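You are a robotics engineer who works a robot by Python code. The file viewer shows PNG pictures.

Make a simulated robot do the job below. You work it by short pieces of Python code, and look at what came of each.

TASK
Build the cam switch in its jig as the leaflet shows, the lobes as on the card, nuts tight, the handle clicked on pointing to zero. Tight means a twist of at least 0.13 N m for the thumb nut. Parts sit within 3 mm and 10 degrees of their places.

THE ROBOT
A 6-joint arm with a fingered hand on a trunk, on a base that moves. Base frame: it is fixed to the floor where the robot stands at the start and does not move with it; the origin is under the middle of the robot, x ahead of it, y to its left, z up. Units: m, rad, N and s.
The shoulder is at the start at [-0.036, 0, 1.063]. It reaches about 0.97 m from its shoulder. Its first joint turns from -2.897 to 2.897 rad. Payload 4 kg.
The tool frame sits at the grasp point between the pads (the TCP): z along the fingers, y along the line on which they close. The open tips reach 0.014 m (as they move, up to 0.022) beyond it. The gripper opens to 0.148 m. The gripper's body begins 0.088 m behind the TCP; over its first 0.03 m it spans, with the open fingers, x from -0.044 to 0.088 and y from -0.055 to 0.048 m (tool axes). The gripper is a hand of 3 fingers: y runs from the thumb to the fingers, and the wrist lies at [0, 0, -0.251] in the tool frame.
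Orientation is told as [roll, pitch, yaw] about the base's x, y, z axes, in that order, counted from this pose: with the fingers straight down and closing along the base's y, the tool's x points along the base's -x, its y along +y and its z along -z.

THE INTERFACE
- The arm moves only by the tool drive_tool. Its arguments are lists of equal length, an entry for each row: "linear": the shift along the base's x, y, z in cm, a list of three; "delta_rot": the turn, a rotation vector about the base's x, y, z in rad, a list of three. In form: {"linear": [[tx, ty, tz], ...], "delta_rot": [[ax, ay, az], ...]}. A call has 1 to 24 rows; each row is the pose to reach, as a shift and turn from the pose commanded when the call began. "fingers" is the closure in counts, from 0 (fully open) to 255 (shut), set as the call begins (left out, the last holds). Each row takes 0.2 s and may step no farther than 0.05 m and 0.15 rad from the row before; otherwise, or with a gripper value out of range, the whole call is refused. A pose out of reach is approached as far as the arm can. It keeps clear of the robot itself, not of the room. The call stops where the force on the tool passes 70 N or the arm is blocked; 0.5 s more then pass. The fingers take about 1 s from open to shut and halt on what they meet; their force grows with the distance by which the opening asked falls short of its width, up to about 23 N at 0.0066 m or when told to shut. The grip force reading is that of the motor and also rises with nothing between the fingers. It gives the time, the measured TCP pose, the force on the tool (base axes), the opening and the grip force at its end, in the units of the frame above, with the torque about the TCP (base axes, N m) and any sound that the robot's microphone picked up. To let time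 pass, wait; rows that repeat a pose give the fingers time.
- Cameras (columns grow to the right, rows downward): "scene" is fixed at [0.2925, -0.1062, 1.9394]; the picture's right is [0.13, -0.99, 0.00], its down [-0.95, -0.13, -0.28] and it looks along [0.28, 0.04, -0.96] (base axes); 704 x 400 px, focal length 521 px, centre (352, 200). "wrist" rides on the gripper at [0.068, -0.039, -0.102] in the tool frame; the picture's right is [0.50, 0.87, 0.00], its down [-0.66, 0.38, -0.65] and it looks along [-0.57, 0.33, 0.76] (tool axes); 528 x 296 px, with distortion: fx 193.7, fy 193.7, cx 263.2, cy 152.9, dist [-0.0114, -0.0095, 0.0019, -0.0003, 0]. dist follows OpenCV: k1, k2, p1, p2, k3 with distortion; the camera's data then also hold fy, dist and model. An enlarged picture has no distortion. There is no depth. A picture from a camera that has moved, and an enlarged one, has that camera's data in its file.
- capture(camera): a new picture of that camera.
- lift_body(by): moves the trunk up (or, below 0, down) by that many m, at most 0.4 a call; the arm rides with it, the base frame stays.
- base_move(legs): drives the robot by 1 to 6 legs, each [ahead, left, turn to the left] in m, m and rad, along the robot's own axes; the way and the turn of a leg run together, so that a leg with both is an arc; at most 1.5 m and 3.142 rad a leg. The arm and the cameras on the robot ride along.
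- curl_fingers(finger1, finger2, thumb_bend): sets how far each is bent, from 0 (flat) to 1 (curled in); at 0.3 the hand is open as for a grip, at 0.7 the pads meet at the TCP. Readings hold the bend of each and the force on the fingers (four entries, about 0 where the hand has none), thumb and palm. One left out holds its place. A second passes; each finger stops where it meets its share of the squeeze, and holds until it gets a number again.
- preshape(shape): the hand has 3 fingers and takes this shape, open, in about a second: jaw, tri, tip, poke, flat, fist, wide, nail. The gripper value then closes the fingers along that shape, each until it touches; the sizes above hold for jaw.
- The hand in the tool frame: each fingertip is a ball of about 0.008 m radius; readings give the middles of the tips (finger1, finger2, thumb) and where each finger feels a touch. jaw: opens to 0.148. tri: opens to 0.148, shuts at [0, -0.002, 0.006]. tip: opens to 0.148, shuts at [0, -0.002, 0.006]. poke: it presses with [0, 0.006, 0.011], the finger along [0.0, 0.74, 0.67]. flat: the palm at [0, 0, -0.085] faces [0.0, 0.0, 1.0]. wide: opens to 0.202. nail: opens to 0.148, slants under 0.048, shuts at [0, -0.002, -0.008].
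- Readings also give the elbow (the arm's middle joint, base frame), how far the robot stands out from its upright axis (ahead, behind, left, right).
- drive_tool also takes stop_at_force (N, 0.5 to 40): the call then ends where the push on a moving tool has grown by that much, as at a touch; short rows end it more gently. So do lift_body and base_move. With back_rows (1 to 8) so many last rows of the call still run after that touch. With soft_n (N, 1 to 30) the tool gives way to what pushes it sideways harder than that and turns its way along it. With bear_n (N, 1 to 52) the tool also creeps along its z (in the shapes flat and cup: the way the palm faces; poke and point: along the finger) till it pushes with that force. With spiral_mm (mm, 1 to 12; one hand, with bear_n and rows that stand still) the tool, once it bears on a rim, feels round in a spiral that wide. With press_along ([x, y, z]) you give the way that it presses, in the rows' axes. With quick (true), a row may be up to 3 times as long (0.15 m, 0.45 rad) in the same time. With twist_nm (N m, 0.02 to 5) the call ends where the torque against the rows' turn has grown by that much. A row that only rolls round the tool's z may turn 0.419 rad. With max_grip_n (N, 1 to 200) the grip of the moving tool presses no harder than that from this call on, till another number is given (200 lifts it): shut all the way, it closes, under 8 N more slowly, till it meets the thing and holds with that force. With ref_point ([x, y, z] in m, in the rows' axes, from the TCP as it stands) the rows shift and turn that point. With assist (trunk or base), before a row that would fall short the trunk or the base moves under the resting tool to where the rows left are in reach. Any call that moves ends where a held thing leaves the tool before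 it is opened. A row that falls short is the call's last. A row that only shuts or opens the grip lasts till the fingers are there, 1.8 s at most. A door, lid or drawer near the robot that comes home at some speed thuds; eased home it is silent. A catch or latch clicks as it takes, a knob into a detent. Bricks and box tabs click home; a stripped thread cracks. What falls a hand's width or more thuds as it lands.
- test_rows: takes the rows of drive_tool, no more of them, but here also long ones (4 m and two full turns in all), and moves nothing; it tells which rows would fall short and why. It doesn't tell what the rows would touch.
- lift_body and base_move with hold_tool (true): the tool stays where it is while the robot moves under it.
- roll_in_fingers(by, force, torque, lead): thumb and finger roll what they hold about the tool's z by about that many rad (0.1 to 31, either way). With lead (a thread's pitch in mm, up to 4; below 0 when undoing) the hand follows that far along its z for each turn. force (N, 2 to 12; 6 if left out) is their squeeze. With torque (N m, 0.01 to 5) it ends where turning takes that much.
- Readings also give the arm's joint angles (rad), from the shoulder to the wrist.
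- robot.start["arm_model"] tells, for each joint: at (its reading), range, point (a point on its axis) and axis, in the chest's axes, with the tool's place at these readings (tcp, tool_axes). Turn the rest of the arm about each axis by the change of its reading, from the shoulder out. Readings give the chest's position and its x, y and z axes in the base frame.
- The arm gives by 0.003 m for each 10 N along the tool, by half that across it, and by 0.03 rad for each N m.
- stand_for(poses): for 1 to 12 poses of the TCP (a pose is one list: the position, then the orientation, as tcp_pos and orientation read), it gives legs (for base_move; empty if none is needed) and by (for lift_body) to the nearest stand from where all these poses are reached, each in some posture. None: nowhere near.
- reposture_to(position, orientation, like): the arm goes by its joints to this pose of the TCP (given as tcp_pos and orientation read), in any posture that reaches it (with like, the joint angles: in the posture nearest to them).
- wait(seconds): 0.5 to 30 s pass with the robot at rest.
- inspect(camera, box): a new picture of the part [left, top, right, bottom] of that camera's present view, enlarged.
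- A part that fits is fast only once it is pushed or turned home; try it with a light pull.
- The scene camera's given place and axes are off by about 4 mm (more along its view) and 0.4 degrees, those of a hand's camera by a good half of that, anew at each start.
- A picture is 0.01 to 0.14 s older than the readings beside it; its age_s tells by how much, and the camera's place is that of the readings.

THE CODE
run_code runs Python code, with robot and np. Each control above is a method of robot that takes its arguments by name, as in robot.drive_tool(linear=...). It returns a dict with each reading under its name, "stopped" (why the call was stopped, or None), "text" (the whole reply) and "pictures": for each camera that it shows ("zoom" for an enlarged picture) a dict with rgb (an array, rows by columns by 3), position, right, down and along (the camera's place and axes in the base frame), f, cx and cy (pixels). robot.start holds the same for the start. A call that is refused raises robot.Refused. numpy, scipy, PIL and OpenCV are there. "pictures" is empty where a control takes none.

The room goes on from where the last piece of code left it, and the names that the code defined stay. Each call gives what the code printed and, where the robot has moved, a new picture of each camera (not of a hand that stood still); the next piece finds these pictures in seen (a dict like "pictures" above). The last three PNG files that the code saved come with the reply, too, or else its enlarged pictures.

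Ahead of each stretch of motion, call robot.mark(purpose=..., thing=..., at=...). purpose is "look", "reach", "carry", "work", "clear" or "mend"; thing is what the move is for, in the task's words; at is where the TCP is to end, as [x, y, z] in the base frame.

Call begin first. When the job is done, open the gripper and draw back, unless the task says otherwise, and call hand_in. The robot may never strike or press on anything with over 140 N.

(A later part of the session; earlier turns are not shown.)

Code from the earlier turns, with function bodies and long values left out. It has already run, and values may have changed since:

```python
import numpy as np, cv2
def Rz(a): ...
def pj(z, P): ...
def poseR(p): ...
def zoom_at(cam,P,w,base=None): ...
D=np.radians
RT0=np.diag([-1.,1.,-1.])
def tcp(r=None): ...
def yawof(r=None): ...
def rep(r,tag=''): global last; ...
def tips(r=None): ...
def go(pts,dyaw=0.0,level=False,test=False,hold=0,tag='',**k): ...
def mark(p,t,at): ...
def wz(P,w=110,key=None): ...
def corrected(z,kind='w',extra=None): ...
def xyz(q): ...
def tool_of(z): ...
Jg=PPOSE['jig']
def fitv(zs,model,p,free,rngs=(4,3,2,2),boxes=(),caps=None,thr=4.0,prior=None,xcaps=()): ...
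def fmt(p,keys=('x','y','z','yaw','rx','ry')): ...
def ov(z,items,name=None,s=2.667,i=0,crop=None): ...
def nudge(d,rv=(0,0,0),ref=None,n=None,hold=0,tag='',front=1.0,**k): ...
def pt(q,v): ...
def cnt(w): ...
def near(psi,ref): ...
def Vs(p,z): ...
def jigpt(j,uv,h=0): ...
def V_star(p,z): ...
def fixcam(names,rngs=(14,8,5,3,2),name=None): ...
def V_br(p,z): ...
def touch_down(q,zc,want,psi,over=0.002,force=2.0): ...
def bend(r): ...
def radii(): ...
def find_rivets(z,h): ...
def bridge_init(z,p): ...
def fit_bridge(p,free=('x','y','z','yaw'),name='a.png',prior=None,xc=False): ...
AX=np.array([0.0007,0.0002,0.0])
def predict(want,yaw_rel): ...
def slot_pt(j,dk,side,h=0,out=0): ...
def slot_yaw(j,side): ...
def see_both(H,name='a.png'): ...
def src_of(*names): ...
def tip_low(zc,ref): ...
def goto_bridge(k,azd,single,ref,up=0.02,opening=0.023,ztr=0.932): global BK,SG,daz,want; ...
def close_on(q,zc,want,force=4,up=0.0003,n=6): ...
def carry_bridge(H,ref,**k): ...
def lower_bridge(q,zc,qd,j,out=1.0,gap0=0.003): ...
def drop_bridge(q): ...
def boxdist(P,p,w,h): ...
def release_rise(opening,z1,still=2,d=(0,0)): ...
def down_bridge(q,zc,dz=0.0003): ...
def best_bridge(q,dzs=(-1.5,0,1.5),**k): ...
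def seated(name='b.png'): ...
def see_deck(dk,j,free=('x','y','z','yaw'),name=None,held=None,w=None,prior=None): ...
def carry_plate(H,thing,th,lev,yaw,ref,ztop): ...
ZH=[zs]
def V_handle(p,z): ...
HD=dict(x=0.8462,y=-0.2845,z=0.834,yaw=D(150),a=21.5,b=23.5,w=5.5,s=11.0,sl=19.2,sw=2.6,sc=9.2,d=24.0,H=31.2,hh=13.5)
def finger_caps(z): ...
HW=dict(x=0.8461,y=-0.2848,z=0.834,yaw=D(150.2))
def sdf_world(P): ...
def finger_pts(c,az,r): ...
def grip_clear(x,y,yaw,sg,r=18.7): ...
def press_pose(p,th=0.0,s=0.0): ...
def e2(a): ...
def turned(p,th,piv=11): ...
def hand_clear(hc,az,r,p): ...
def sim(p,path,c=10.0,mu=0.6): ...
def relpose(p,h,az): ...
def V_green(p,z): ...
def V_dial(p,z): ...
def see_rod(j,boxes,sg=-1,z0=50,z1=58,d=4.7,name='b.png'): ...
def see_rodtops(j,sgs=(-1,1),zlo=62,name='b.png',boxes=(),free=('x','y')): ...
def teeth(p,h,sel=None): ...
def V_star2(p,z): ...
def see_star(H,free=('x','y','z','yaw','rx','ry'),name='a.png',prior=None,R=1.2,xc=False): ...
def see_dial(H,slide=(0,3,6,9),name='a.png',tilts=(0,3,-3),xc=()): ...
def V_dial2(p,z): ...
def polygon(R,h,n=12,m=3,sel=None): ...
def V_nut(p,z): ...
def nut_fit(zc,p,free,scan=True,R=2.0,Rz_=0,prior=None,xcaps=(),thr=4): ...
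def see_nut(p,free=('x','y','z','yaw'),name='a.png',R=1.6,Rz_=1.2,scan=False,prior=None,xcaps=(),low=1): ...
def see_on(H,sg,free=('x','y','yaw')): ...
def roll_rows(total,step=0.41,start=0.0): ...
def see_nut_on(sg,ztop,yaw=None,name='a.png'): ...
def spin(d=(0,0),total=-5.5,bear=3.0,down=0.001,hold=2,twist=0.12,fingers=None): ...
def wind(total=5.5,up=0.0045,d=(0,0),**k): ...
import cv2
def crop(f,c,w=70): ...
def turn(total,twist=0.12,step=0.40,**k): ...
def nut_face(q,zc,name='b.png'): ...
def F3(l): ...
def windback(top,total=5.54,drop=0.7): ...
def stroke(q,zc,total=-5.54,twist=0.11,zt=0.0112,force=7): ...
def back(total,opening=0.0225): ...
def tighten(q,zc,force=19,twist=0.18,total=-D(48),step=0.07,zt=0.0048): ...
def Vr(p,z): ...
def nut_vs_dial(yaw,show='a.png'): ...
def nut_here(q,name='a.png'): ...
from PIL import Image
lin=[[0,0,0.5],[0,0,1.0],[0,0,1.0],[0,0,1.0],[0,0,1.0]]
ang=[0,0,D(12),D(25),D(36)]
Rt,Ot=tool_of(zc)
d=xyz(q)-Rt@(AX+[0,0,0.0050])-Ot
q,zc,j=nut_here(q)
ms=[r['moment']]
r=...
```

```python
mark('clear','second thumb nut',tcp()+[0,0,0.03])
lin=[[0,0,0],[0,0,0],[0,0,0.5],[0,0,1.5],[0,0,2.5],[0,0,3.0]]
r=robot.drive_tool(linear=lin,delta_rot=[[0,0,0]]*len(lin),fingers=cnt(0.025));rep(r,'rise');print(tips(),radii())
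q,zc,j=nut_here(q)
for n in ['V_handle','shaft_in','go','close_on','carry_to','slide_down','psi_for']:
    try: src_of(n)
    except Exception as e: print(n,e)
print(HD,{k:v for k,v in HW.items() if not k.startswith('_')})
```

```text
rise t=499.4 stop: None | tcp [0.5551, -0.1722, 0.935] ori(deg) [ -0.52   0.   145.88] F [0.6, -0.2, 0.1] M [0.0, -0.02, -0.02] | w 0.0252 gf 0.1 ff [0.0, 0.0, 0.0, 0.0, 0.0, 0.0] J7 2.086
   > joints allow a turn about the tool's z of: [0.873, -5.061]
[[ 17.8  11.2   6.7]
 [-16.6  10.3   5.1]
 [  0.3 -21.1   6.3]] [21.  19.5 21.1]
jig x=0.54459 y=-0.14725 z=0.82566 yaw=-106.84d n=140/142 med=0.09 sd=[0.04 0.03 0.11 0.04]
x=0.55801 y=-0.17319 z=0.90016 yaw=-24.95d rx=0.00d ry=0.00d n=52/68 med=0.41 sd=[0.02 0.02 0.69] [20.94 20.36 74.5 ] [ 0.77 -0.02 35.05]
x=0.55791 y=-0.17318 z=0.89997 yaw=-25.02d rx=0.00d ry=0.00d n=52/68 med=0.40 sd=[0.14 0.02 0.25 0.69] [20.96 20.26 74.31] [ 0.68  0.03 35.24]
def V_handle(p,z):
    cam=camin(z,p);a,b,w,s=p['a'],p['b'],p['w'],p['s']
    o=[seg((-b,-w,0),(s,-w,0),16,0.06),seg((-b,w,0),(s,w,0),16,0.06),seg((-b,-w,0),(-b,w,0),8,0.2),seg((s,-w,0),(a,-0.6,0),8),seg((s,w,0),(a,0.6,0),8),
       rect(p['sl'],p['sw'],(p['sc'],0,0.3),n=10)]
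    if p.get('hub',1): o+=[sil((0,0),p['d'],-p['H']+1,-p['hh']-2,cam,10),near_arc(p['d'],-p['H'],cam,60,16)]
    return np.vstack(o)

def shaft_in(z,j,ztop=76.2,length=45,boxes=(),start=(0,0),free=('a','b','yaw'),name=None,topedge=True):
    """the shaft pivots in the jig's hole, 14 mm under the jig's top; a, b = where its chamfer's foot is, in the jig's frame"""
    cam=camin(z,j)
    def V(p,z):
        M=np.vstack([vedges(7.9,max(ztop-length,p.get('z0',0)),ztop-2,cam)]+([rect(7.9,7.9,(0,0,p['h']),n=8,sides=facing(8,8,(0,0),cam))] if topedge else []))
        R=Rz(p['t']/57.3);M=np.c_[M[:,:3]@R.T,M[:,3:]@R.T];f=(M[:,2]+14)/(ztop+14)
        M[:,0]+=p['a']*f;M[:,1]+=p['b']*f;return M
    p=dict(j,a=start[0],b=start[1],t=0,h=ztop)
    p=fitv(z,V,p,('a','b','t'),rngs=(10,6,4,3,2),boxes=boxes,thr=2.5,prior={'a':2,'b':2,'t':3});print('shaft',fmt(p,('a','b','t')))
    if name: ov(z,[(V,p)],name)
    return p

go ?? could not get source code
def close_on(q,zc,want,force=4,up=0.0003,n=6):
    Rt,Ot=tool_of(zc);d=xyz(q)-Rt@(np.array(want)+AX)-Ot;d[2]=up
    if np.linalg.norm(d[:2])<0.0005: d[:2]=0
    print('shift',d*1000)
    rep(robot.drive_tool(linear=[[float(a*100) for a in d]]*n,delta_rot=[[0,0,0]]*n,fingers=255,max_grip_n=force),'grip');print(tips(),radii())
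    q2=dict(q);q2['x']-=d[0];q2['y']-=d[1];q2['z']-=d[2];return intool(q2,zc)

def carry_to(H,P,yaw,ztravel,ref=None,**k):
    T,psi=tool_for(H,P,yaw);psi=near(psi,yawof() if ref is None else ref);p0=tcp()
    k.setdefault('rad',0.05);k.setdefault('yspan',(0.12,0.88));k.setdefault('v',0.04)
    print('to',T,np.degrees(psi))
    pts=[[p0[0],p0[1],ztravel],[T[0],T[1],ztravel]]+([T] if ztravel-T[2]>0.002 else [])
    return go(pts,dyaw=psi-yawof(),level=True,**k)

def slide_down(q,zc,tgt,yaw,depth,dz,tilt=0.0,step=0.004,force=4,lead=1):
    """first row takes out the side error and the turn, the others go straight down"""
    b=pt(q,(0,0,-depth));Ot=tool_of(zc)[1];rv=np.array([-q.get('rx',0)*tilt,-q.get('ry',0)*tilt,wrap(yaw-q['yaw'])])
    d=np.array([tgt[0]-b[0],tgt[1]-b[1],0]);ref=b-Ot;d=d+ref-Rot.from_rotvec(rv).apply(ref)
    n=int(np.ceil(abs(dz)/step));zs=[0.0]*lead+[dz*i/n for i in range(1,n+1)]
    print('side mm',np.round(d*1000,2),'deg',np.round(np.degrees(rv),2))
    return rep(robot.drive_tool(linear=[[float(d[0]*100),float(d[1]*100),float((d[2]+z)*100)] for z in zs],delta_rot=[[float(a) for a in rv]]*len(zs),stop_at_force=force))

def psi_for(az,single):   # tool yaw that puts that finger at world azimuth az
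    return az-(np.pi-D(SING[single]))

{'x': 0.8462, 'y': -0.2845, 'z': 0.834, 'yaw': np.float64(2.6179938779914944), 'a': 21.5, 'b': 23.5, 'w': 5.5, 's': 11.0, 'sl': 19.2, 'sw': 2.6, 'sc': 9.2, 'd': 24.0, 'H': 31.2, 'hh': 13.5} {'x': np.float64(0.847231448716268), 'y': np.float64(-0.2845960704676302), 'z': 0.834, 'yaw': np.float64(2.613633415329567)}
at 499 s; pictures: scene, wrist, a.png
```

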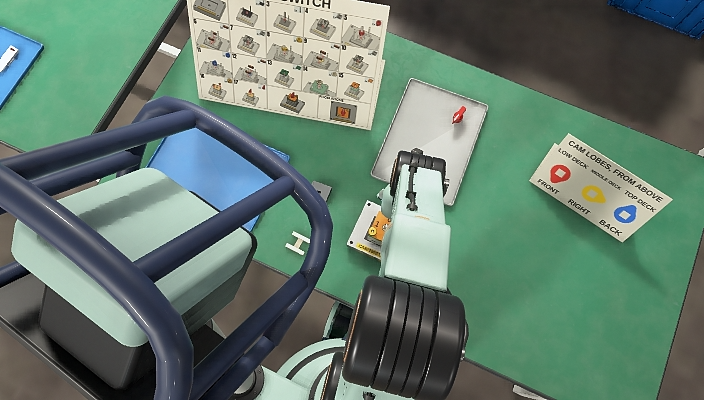

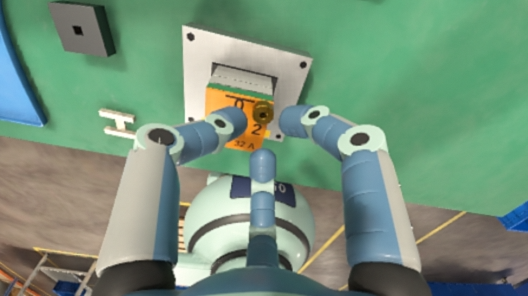

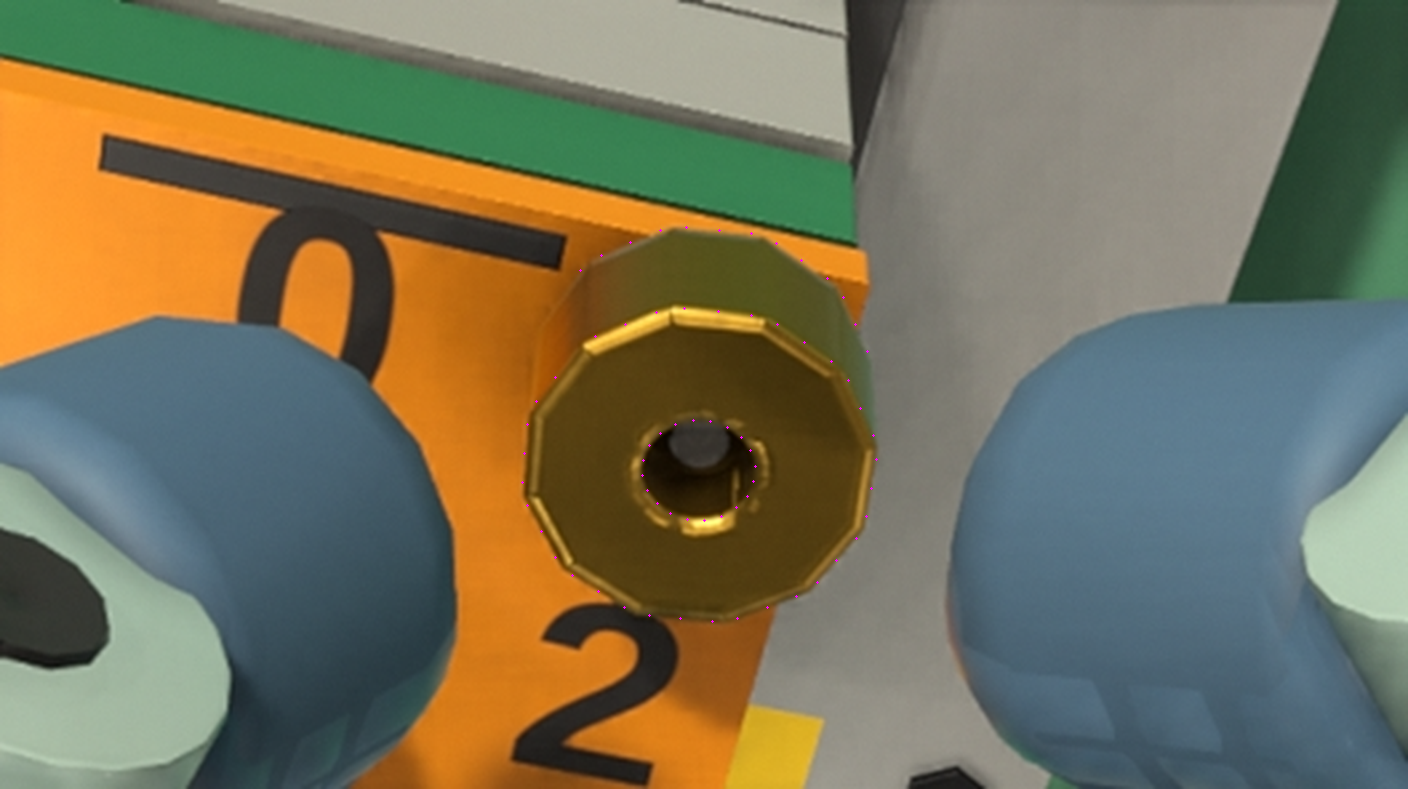

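```python
z1=robot.inspect(camera='scene',box=[225,70,375,140])['pictures']['zoom']
Image.fromarray(np.array(z1['rgb'])).resize((1408,int(1408*np.array(z1['rgb']).shape[0]/np.array(z1['rgb']).shape[1])),Image.LANCZOS).save('a.png')
zs=corrected(zoom_at('scene',xyz(HW),60),'s');ov(zs,[(V_handle,dict(HD,**{k:HW[k] for k in ('x','y','z','yaw')},hub=0))],'b.png')
ims=[np.array(Image.fromarray(np.array(z['rgb'])).resize((704,396))) for z in ZH[:4]]
Image.fromarray(np.vstack([np.hstack(ims[:2]),np.hstack(ims[2:4])])).save('c.png')
```

```text
at 499 s; pictures: a.png, b.png, c.png
```

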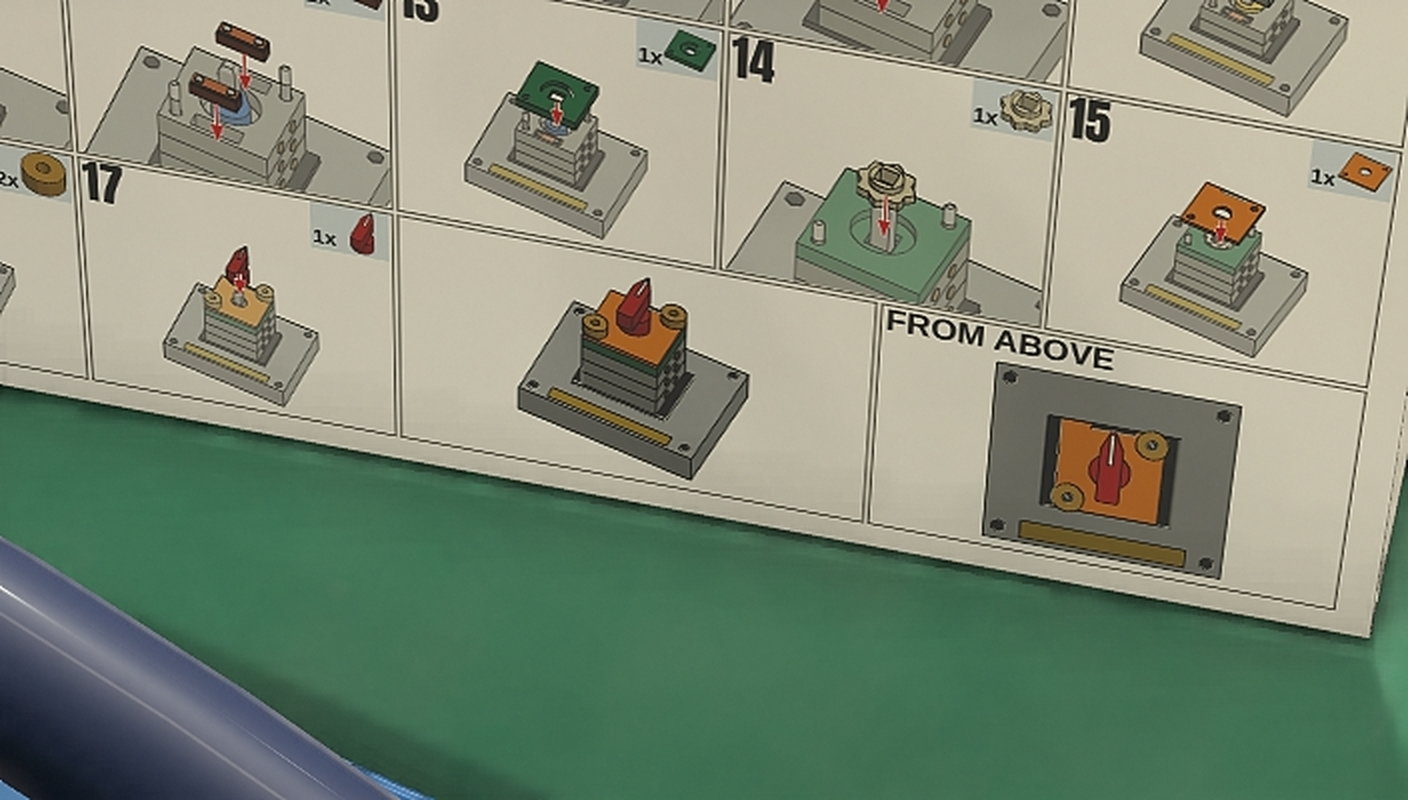

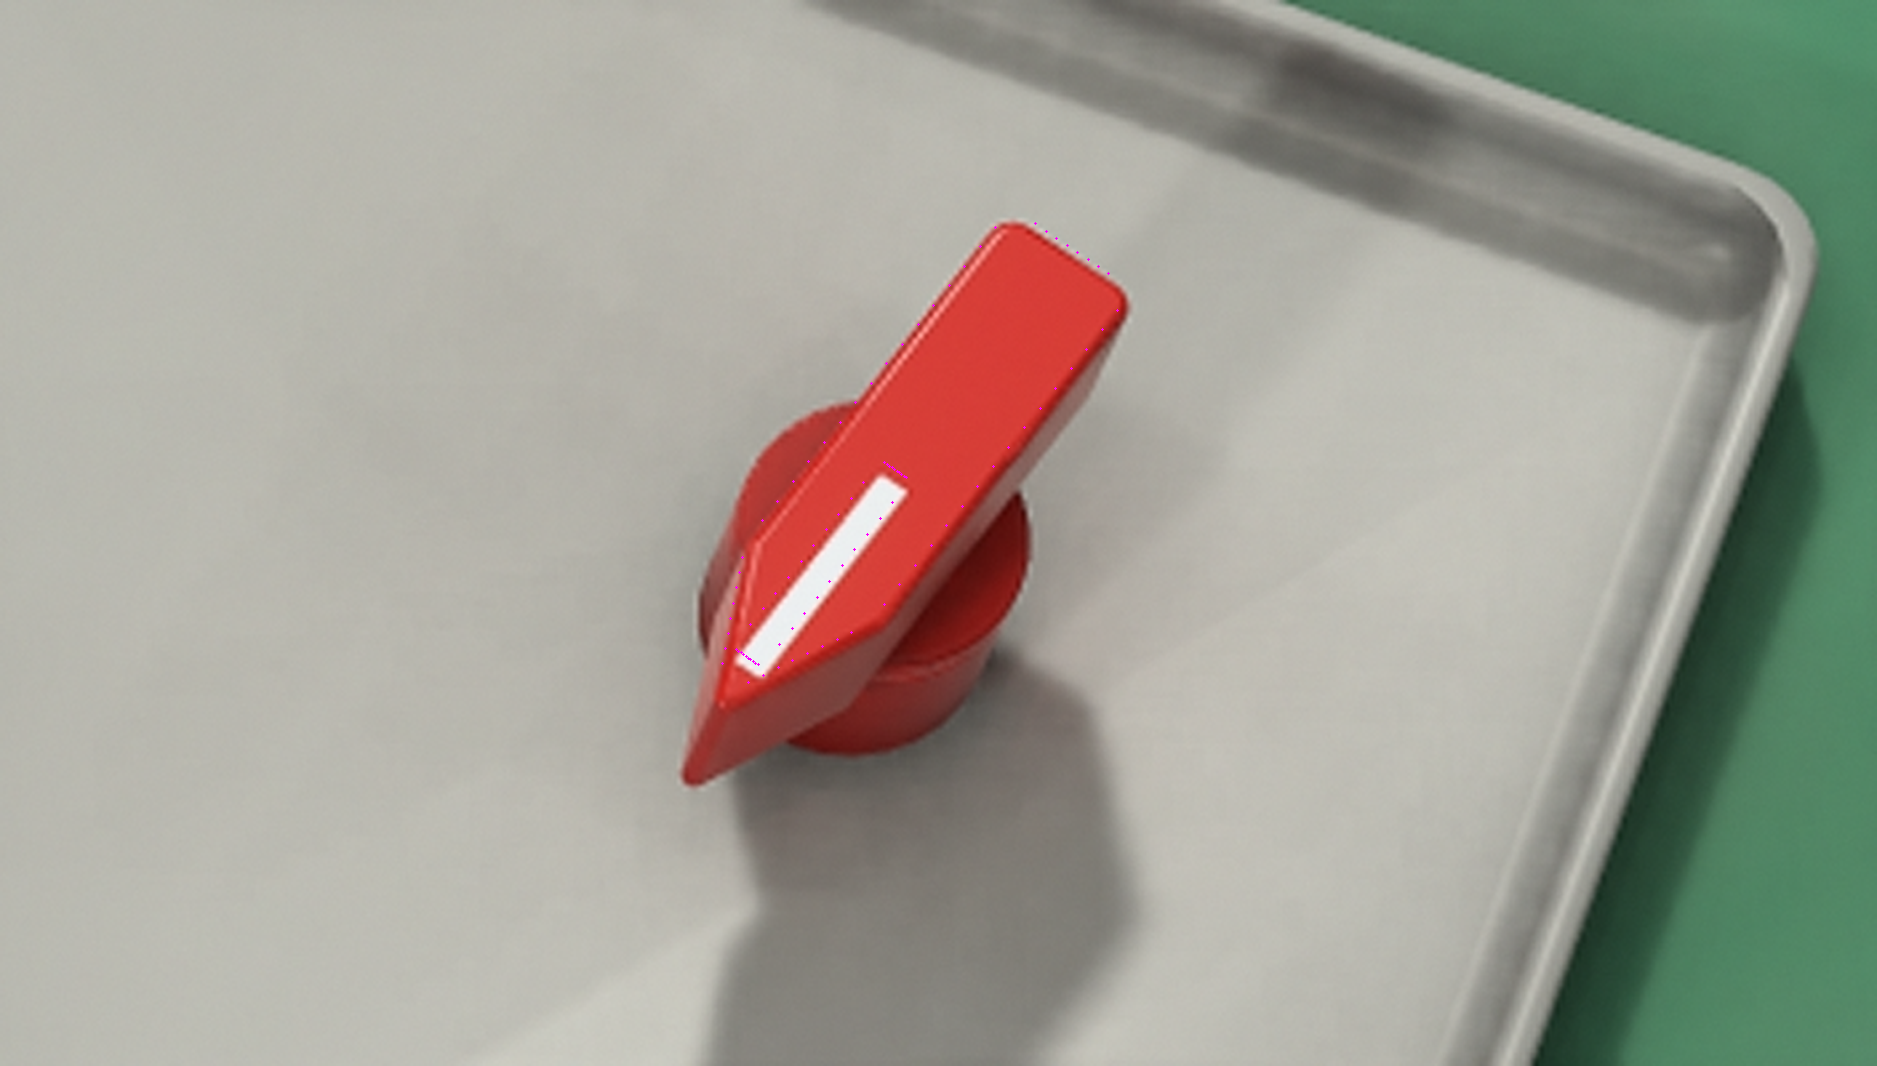

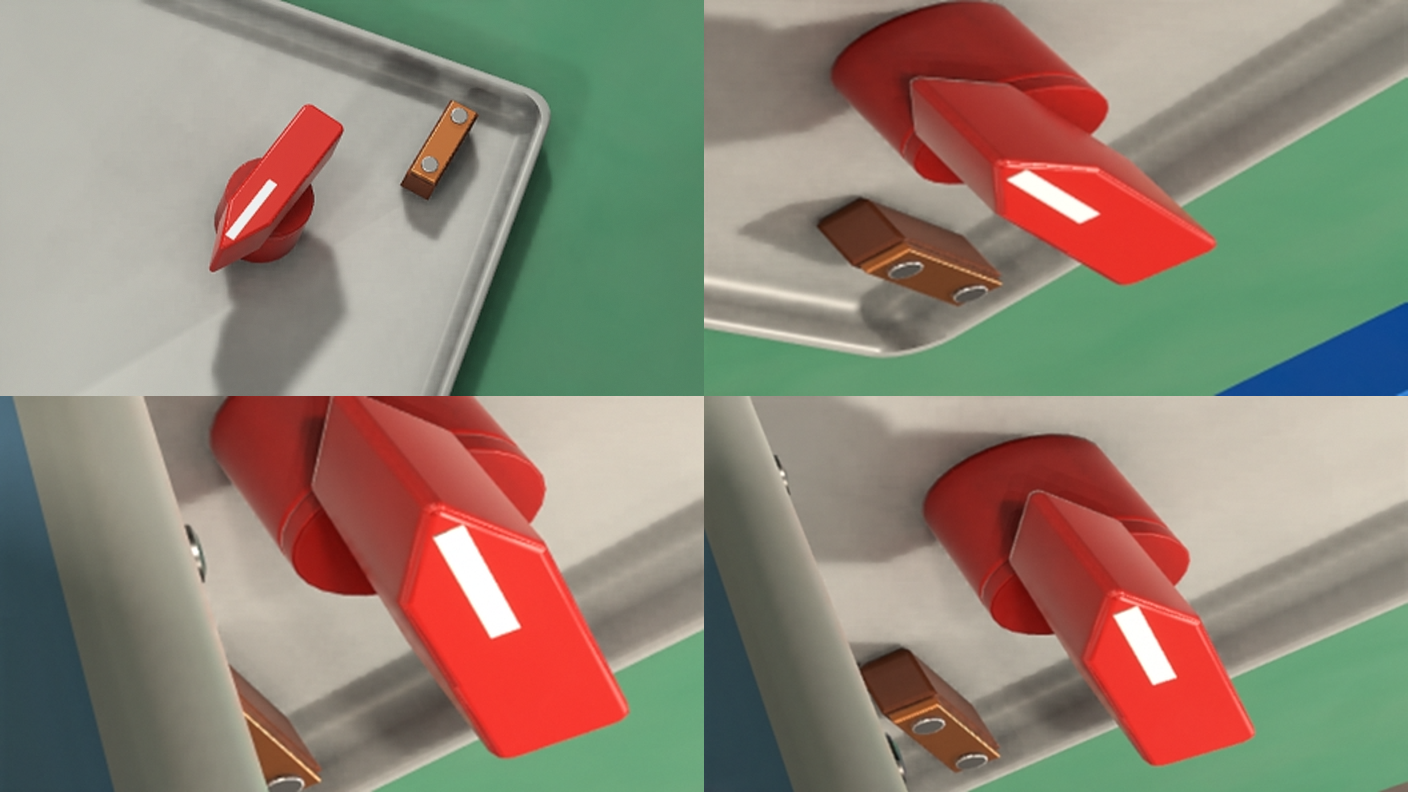

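```python
hp=dict(HD,**{k:HW[k] for k in ('x','y','z','yaw')},hub=0)
hs=fitv(zs,V_handle,hp,('x','y','yaw'),rngs=(12,8,5,3));print(fmt(hs))
psi=near(hs['yaw'],yawof());Rn=Rz(psi)@RT0
G=pt(hs,(-6.2,0,0));T=G-Rn@(np.array([0,-0.0053,0.0028+0.026])+AX)
print(T,np.degrees(psi),np.degrees(yawof()))
mark('reach','red handle',T)
p0=tcp()
r=go([[T[0]-0.035,T[1]+0.012,0.925],T],dyaw=psi-yawof(),level=True,fingers=cnt(0.037),rad=0.05,v=0.04)
print(radii())
zc=corrected(wz(pt(hs,(-3,0,-12)),130));ov(zc,[(V_handle,hs)],'a.png')
```

```text
x=0.84627 y=-0.28448 z=0.83400 yaw=150.72d n=59/96 med=0.58 sd=[0.03 0.03 0.15]
[ 0.8486 -0.2916  0.8628] 150.72216162774447 145.87505464030758
 t=502.3 stop: None | tcp [0.8511, -0.2922, 0.8625] ori(deg) [  0.06   0.   150.75] F [-1.0, -0.2, -0.2] M [0.01, -0.02, -0.02] | w 0.0369 gf 0.1 ff [0.0, 0.1, 0.0, 0.1, 0.0, 0.1] J7 1.841
   > joints allow a turn about the tool's z of: [1.047, -4.712]
[26.8 25.9 25.5]
at 502 s; pictures: scene, wrist, a.png
```

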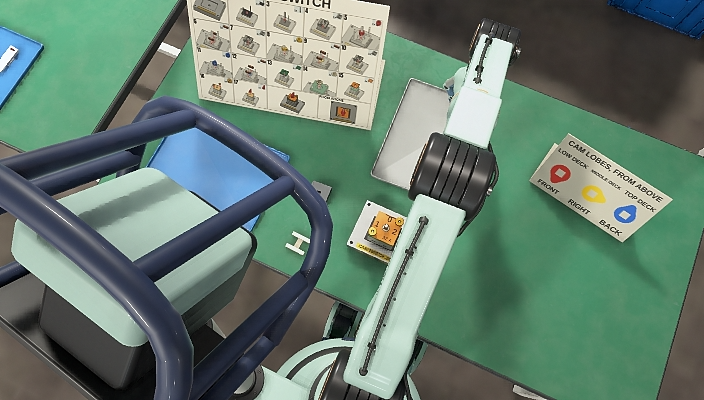

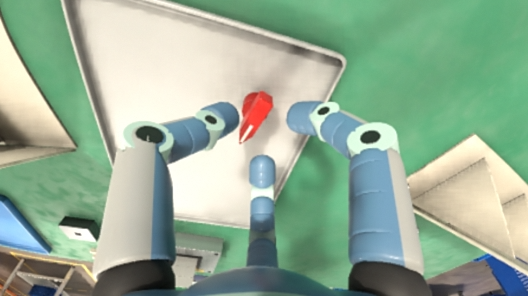

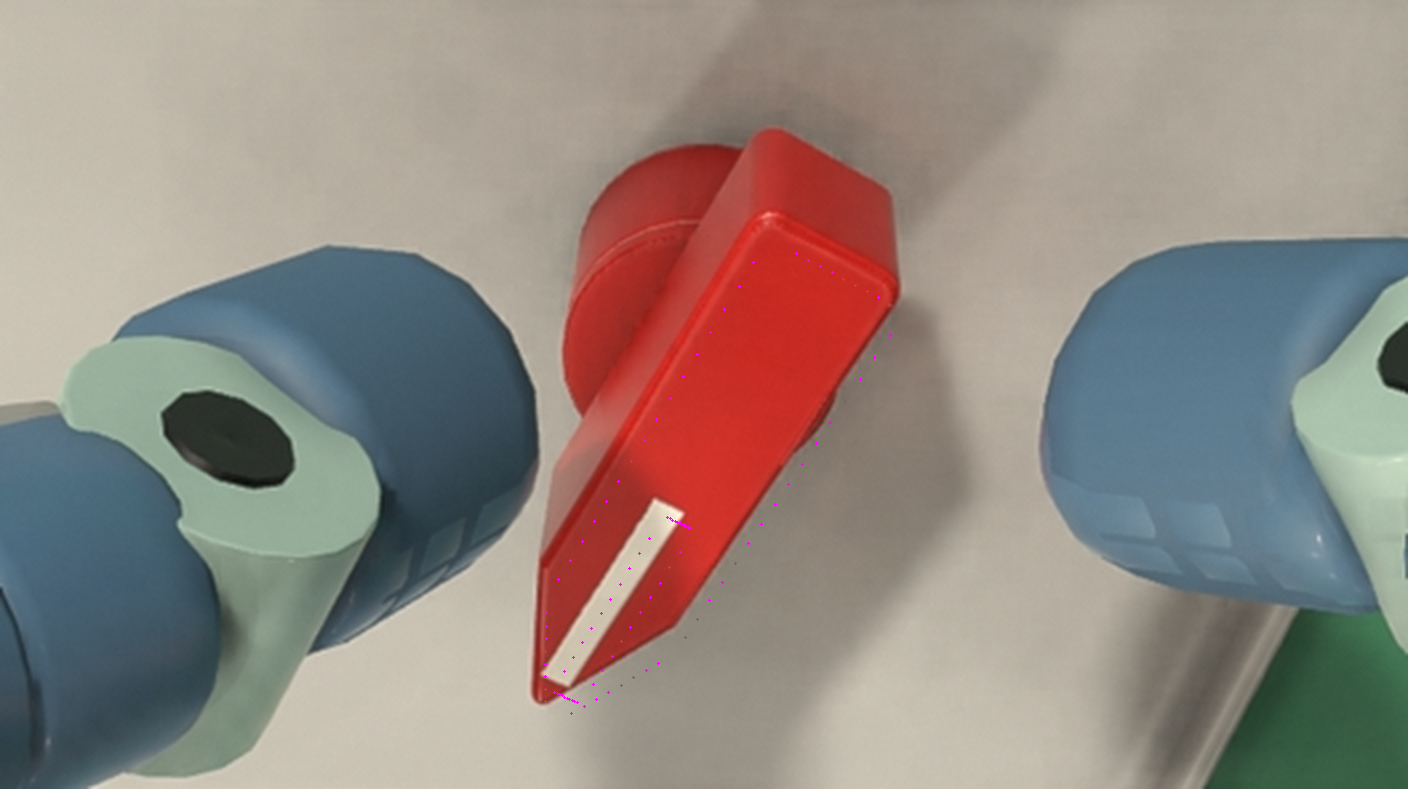

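```python
import inspect as _i
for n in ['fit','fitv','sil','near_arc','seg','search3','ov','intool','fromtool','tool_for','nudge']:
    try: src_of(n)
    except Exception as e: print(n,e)
zS=corrected(zoom_at('scene',jigpt(Jg,(0,0),60),62),'s');Image.fromarray(np.array(zS['rgb'])).resize((1408,800),Image.LANCZOS).save('b.png')
zH=zc;zH0=zs
zH2=corrected(wz(pt(hs,(-3,0,-12)),92));Image.fromarray(np.array(zH2['rgb'])).resize((1408,789),Image.LANCZOS).save('a.png')
```

```text
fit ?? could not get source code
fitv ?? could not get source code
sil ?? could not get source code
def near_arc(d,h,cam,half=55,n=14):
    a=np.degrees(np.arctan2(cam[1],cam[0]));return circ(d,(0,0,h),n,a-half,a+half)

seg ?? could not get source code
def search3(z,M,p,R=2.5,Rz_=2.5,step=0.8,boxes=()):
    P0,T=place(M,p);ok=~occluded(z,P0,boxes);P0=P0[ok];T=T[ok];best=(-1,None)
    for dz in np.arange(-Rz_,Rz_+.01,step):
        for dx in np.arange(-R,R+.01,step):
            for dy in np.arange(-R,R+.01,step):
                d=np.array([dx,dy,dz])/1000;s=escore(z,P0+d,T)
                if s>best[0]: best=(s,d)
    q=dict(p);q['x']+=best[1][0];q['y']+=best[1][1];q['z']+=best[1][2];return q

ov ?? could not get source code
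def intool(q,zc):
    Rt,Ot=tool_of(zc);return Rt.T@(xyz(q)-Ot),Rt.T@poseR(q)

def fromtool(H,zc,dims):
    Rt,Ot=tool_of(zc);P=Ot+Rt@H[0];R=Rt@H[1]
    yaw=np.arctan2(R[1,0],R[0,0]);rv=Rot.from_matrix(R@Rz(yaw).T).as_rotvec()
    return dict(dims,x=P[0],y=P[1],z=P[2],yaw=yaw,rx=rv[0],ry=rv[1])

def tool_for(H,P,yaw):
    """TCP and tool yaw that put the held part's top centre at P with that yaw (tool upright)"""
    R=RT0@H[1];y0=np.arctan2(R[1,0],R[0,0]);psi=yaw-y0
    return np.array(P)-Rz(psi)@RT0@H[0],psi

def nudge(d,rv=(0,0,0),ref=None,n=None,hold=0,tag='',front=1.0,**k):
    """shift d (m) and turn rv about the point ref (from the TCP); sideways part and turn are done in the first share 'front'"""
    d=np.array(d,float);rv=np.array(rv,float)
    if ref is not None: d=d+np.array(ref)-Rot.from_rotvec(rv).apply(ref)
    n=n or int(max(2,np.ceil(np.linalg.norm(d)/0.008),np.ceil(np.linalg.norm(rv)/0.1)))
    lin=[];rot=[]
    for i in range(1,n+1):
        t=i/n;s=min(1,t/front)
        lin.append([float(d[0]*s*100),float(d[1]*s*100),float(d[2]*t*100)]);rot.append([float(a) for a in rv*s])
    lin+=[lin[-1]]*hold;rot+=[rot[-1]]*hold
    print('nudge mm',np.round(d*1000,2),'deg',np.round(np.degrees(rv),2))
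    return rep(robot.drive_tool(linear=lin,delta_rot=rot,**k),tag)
at 502 s; pictures: b.png, a.png
```

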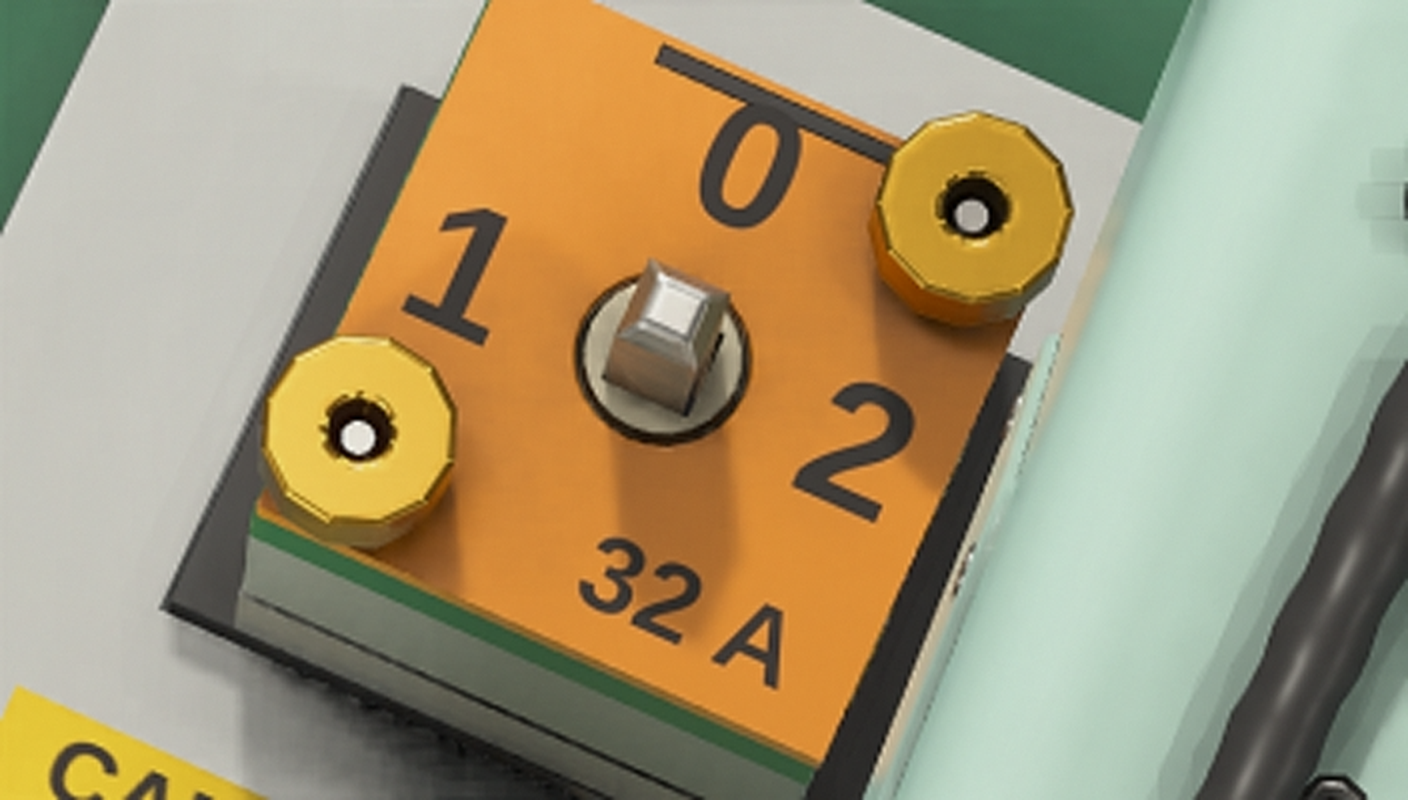

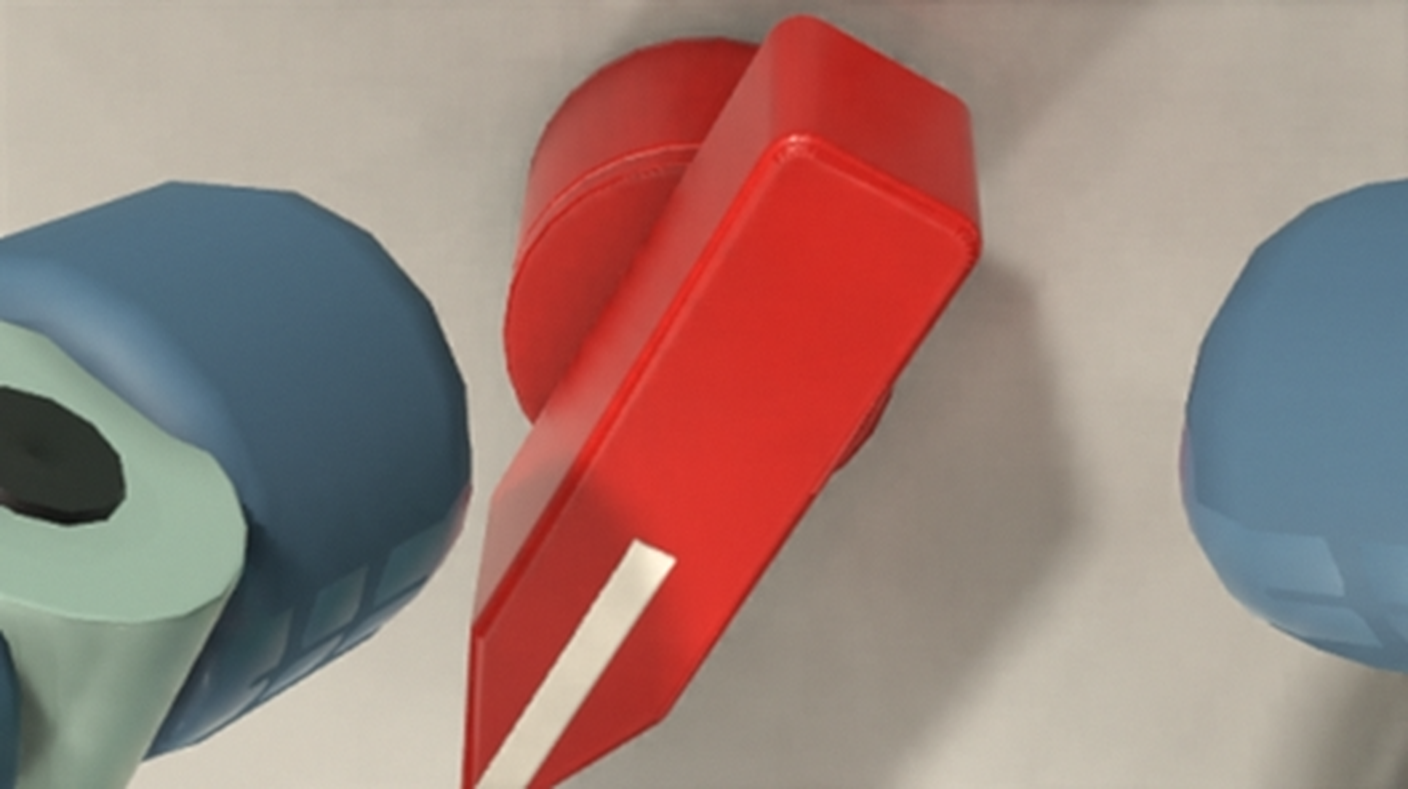

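```python
from scipy.optimize import least_squares
from scipy.spatial import ConvexHull
from scipy import ndimage as ndi
def contour_pts(field,level,near_uv=None,minarea=30):
    up=4;F=cv2.resize(field.astype(np.float32),None,fx=up,fy=up,interpolation=cv2.INTER_CUBIC)
    cs,_=cv2.findContours((F>level).astype(np.uint8),cv2.RETR_EXTERNAL,cv2.CHAIN_APPROX_NONE)
    cs=[c for c in cs if cv2.contourArea(c)>minarea*up*up]
    if not cs: return np.zeros((0,2))
    if near_uv is None: c=max(cs,key=cv2.contourArea)
    else: c=max(cs,key=lambda c:cv2.pointPolygonTest(c,(float(near_uv[0]*up),float(near_uv[1]*up)),True))
    P=(c[:,0,:]+0.5)/up-0.5;h,w=field.shape
    return P[(P[:,0]>2)&(P[:,0]<w-3)&(P[:,1]>2)&(P[:,1]<h-3)]
def sdf_poly(Q,poly):
    A=poly;B=np.roll(poly,-1,0);E=B-A;W=Q[:,None]-A[None]
    t=np.clip((W*E).sum(2)/(E*E).sum(1),0,1);dd=np.linalg.norm(W-t[...,None]*E,axis=2).min(1)
    cr=E[None,:,0]*W[...,1]-E[None,:,1]*W[...,0];ins=(cr>=0).all(1)|(cr<=0).all(1)
    return np.where(ins,-dd,dd)
def toW(M,p): return xyz(p)+(np.array(M,float)/1000)@poseR(p).T
def h_parts(g):
    r=g['rho'];a,b,w,s=g['a'],g['b'],g['w']-r,g['s']
    o=[(-b+r,-w),(s,-w),(a-r,0),(s,w),(-b+r,w)]
    bar=[(x,y,zz) for x,y in o for zz in (-r,-g['hb']+r)]
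    t=np.arange(48)/48*2*np.pi;rr=g['d']/2-0.4
    hub=[(rr*np.cos(u),rr*np.sin(u),zz) for u in t for zz in (-g['hh']-0.4,-g['H']+0.4)]
    st=[(g['s0'],-g['sw']/2,0.15),(g['s1'],-g['sw']/2,0.15),(g['s1'],g['sw']/2,0.15),(g['s0'],g['sw']/2,0.15)]
    return bar,hub,st
def h_res(z,C,S,g,p):
    bar,hub,st=h_parts(g);out=[]
    sd=[]
    for M,r in ((bar,g['rho']),(hub,0.4)):
        Wp=toW(M,p);U=pj(z,Wp);dep=((Wp-z['position'])@z['along']).mean()
        sd.append(sdf_poly(C,U[ConvexHull(U).vertices])-r/1000*z['f']/dep)
    out=[np.minimum(*sd)]
    if len(S): out.append(sdf_poly(S,pj(z,toW(st,p))))
    return np.concatenate(out)
def h_obs(z,p,g,nC=160,nS=50):
    im=np.array(z['rgb']).astype(np.float32);R_,G_,B_=im[...,0],im[...,1],im[...,2]
    red=R_-np.maximum(G_,B_)*1.0
    lum=(G_+B_)/2
    # edge where green/blue fall half-way from the ground to the handle
    f=(R_-lum)/(R_+lum+20)
    u0=pj(z,toW([(-8,0,0)],p))[0];C=contour_pts(f,0.27,u0,200)
    m=ndi.binary_fill_holes(f>0.27);m=ndi.binary_erosion(m,iterations=1)
    us=pj(z,toW([((g['s0']+g['s1'])/2,0,0)],p))[0]
    wl=np.percentile(lum[m&(f<0.15)],70) if (m&(f<0.15)).sum()>20 else 999
    S=contour_pts(np.where(ndi.binary_dilation(m,iterations=1),lum,0),(wl+45)/2,us,15) if wl<999 else np.zeros((0,2))
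    # drop outline points next to a blue finger
    blue=ndi.binary_dilation((B_-R_)>8,iterations=4)
    ok=lambda P:P[~blue[np.round(P[:,1]).astype(int),np.round(P[:,0]).astype(int)]] if len(P) else P
    C,S=ok(C),ok(S)
    return C[::max(1,len(C)//nC)],S[::max(1,len(S)//nS)]
def h_draw(z,C,S,g,p,name):
    im=np.array(z['rgb']);k=1408/im.shape[1];o=cv2.resize(im,None,fx=k,fy=k,interpolation=cv2.INTER_CUBIC).copy()
    for M in h_parts(g):
        U=pj(z,toW(M,p));U=U[ConvexHull(U).vertices];cv2.polylines(o,[np.round(((U+0.5)*k-0.5)*16).astype(np.int32)],True,(0,255,255),1,cv2.LINE_AA,4)
    for u in np.vstack([C,S]): cv2.circle(o,tuple(np.round((u+0.5)*k-0.5).astype(int).tolist()),2,(0,0,255),-1)
    if name: Image.fromarray(o).save(name)
    return o
HG=dict(a=25.0,b=20.3,w=5.75,s=14.3,rho=0.9,hb=15.0,d=24.0,H=31.2,hh=13.5,s0=3.3,s1=22.3,sw=2.6)
c0=pt(hs,(-3.5,0,0));hq=dict(x=c0[0],y=c0[1],z=0.834,yaw=hs['yaw'],rx=0,ry=0)
views=[zH0,zH,ZH[1],ZH[3]];obs=[h_obs(z,hq,HG) for z in views];print([(len(a),len(b)) for a,b in obs])
gk=list(HG);x0=np.r_[[HG[k] for k in gk],np.zeros(4*len(views))]
def unpack(x):
    g=dict(zip(gk,x[:len(gk)]));ps=[]
    for i in range(len(views)):
        v=x[len(gk)+4*i:len(gk)+4*i+4];ps.append(dict(hq,x=hq['x']+v[0]/1000,y=hq['y']+v[1]/1000,z=hq['z']+v[2]/1000,yaw=hq['yaw']+D(v[3])))
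    return g,ps
def RES(x):
    g,ps=unpack(x);r=[h_res(z,C,S,g,p) for z,(C,S),p in zip(views,obs,ps)]
    return np.concatenate(r+[[x[len(gk)+2]*5],(x[:len(gk)]-x0[:len(gk)])*0.3])
sol=least_squares(RES,x0,loss='soft_l1',f_scale=0.7,max_nfev=60);sol=least_squares(RES,sol.x,loss='cauchy',f_scale=0.5,max_nfev=60)
g,ps=unpack(sol.x);print({k:round(v,2) for k,v in g.items()});print(np.round(sol.x[len(gk):].reshape(-1,4),2));print(np.median(abs(sol.fun)))
h_draw(views[1],*obs[1],g,ps[1],'a.png');h_draw(views[0],*obs[0],g,ps[0],'b.png');h_draw(views[3],*obs[3],g,ps[3],'c.png');
```

```text
[(171, 51), (167, 0), (163, 51), (172, 52)]
{'a': np.float64(27.01), 'b': np.float64(19.46), 'w': np.float64(5.6), 's': np.float64(14.04), 'rho': np.float64(-0.28), 'hb': np.float64(14.65), 'd': np.float64(21.49), 'H': np.float64(31.27), 'hh': np.float64(14.58), 's0': np.float64(3.84), 's1': np.float64(23.08), 'sw': np.float64(2.45)}
[[ 0.67 -0.42 -0.   -0.17]
 [ 2.75  0.29  0.72 -0.75]
 [ 0.85 -0.87 -0.46 -0.54]
 [-0.54  0.76  1.7  -0.28]]
0.39072232242687066
at 502 s; pictures: a.png, b.png, c.png
```

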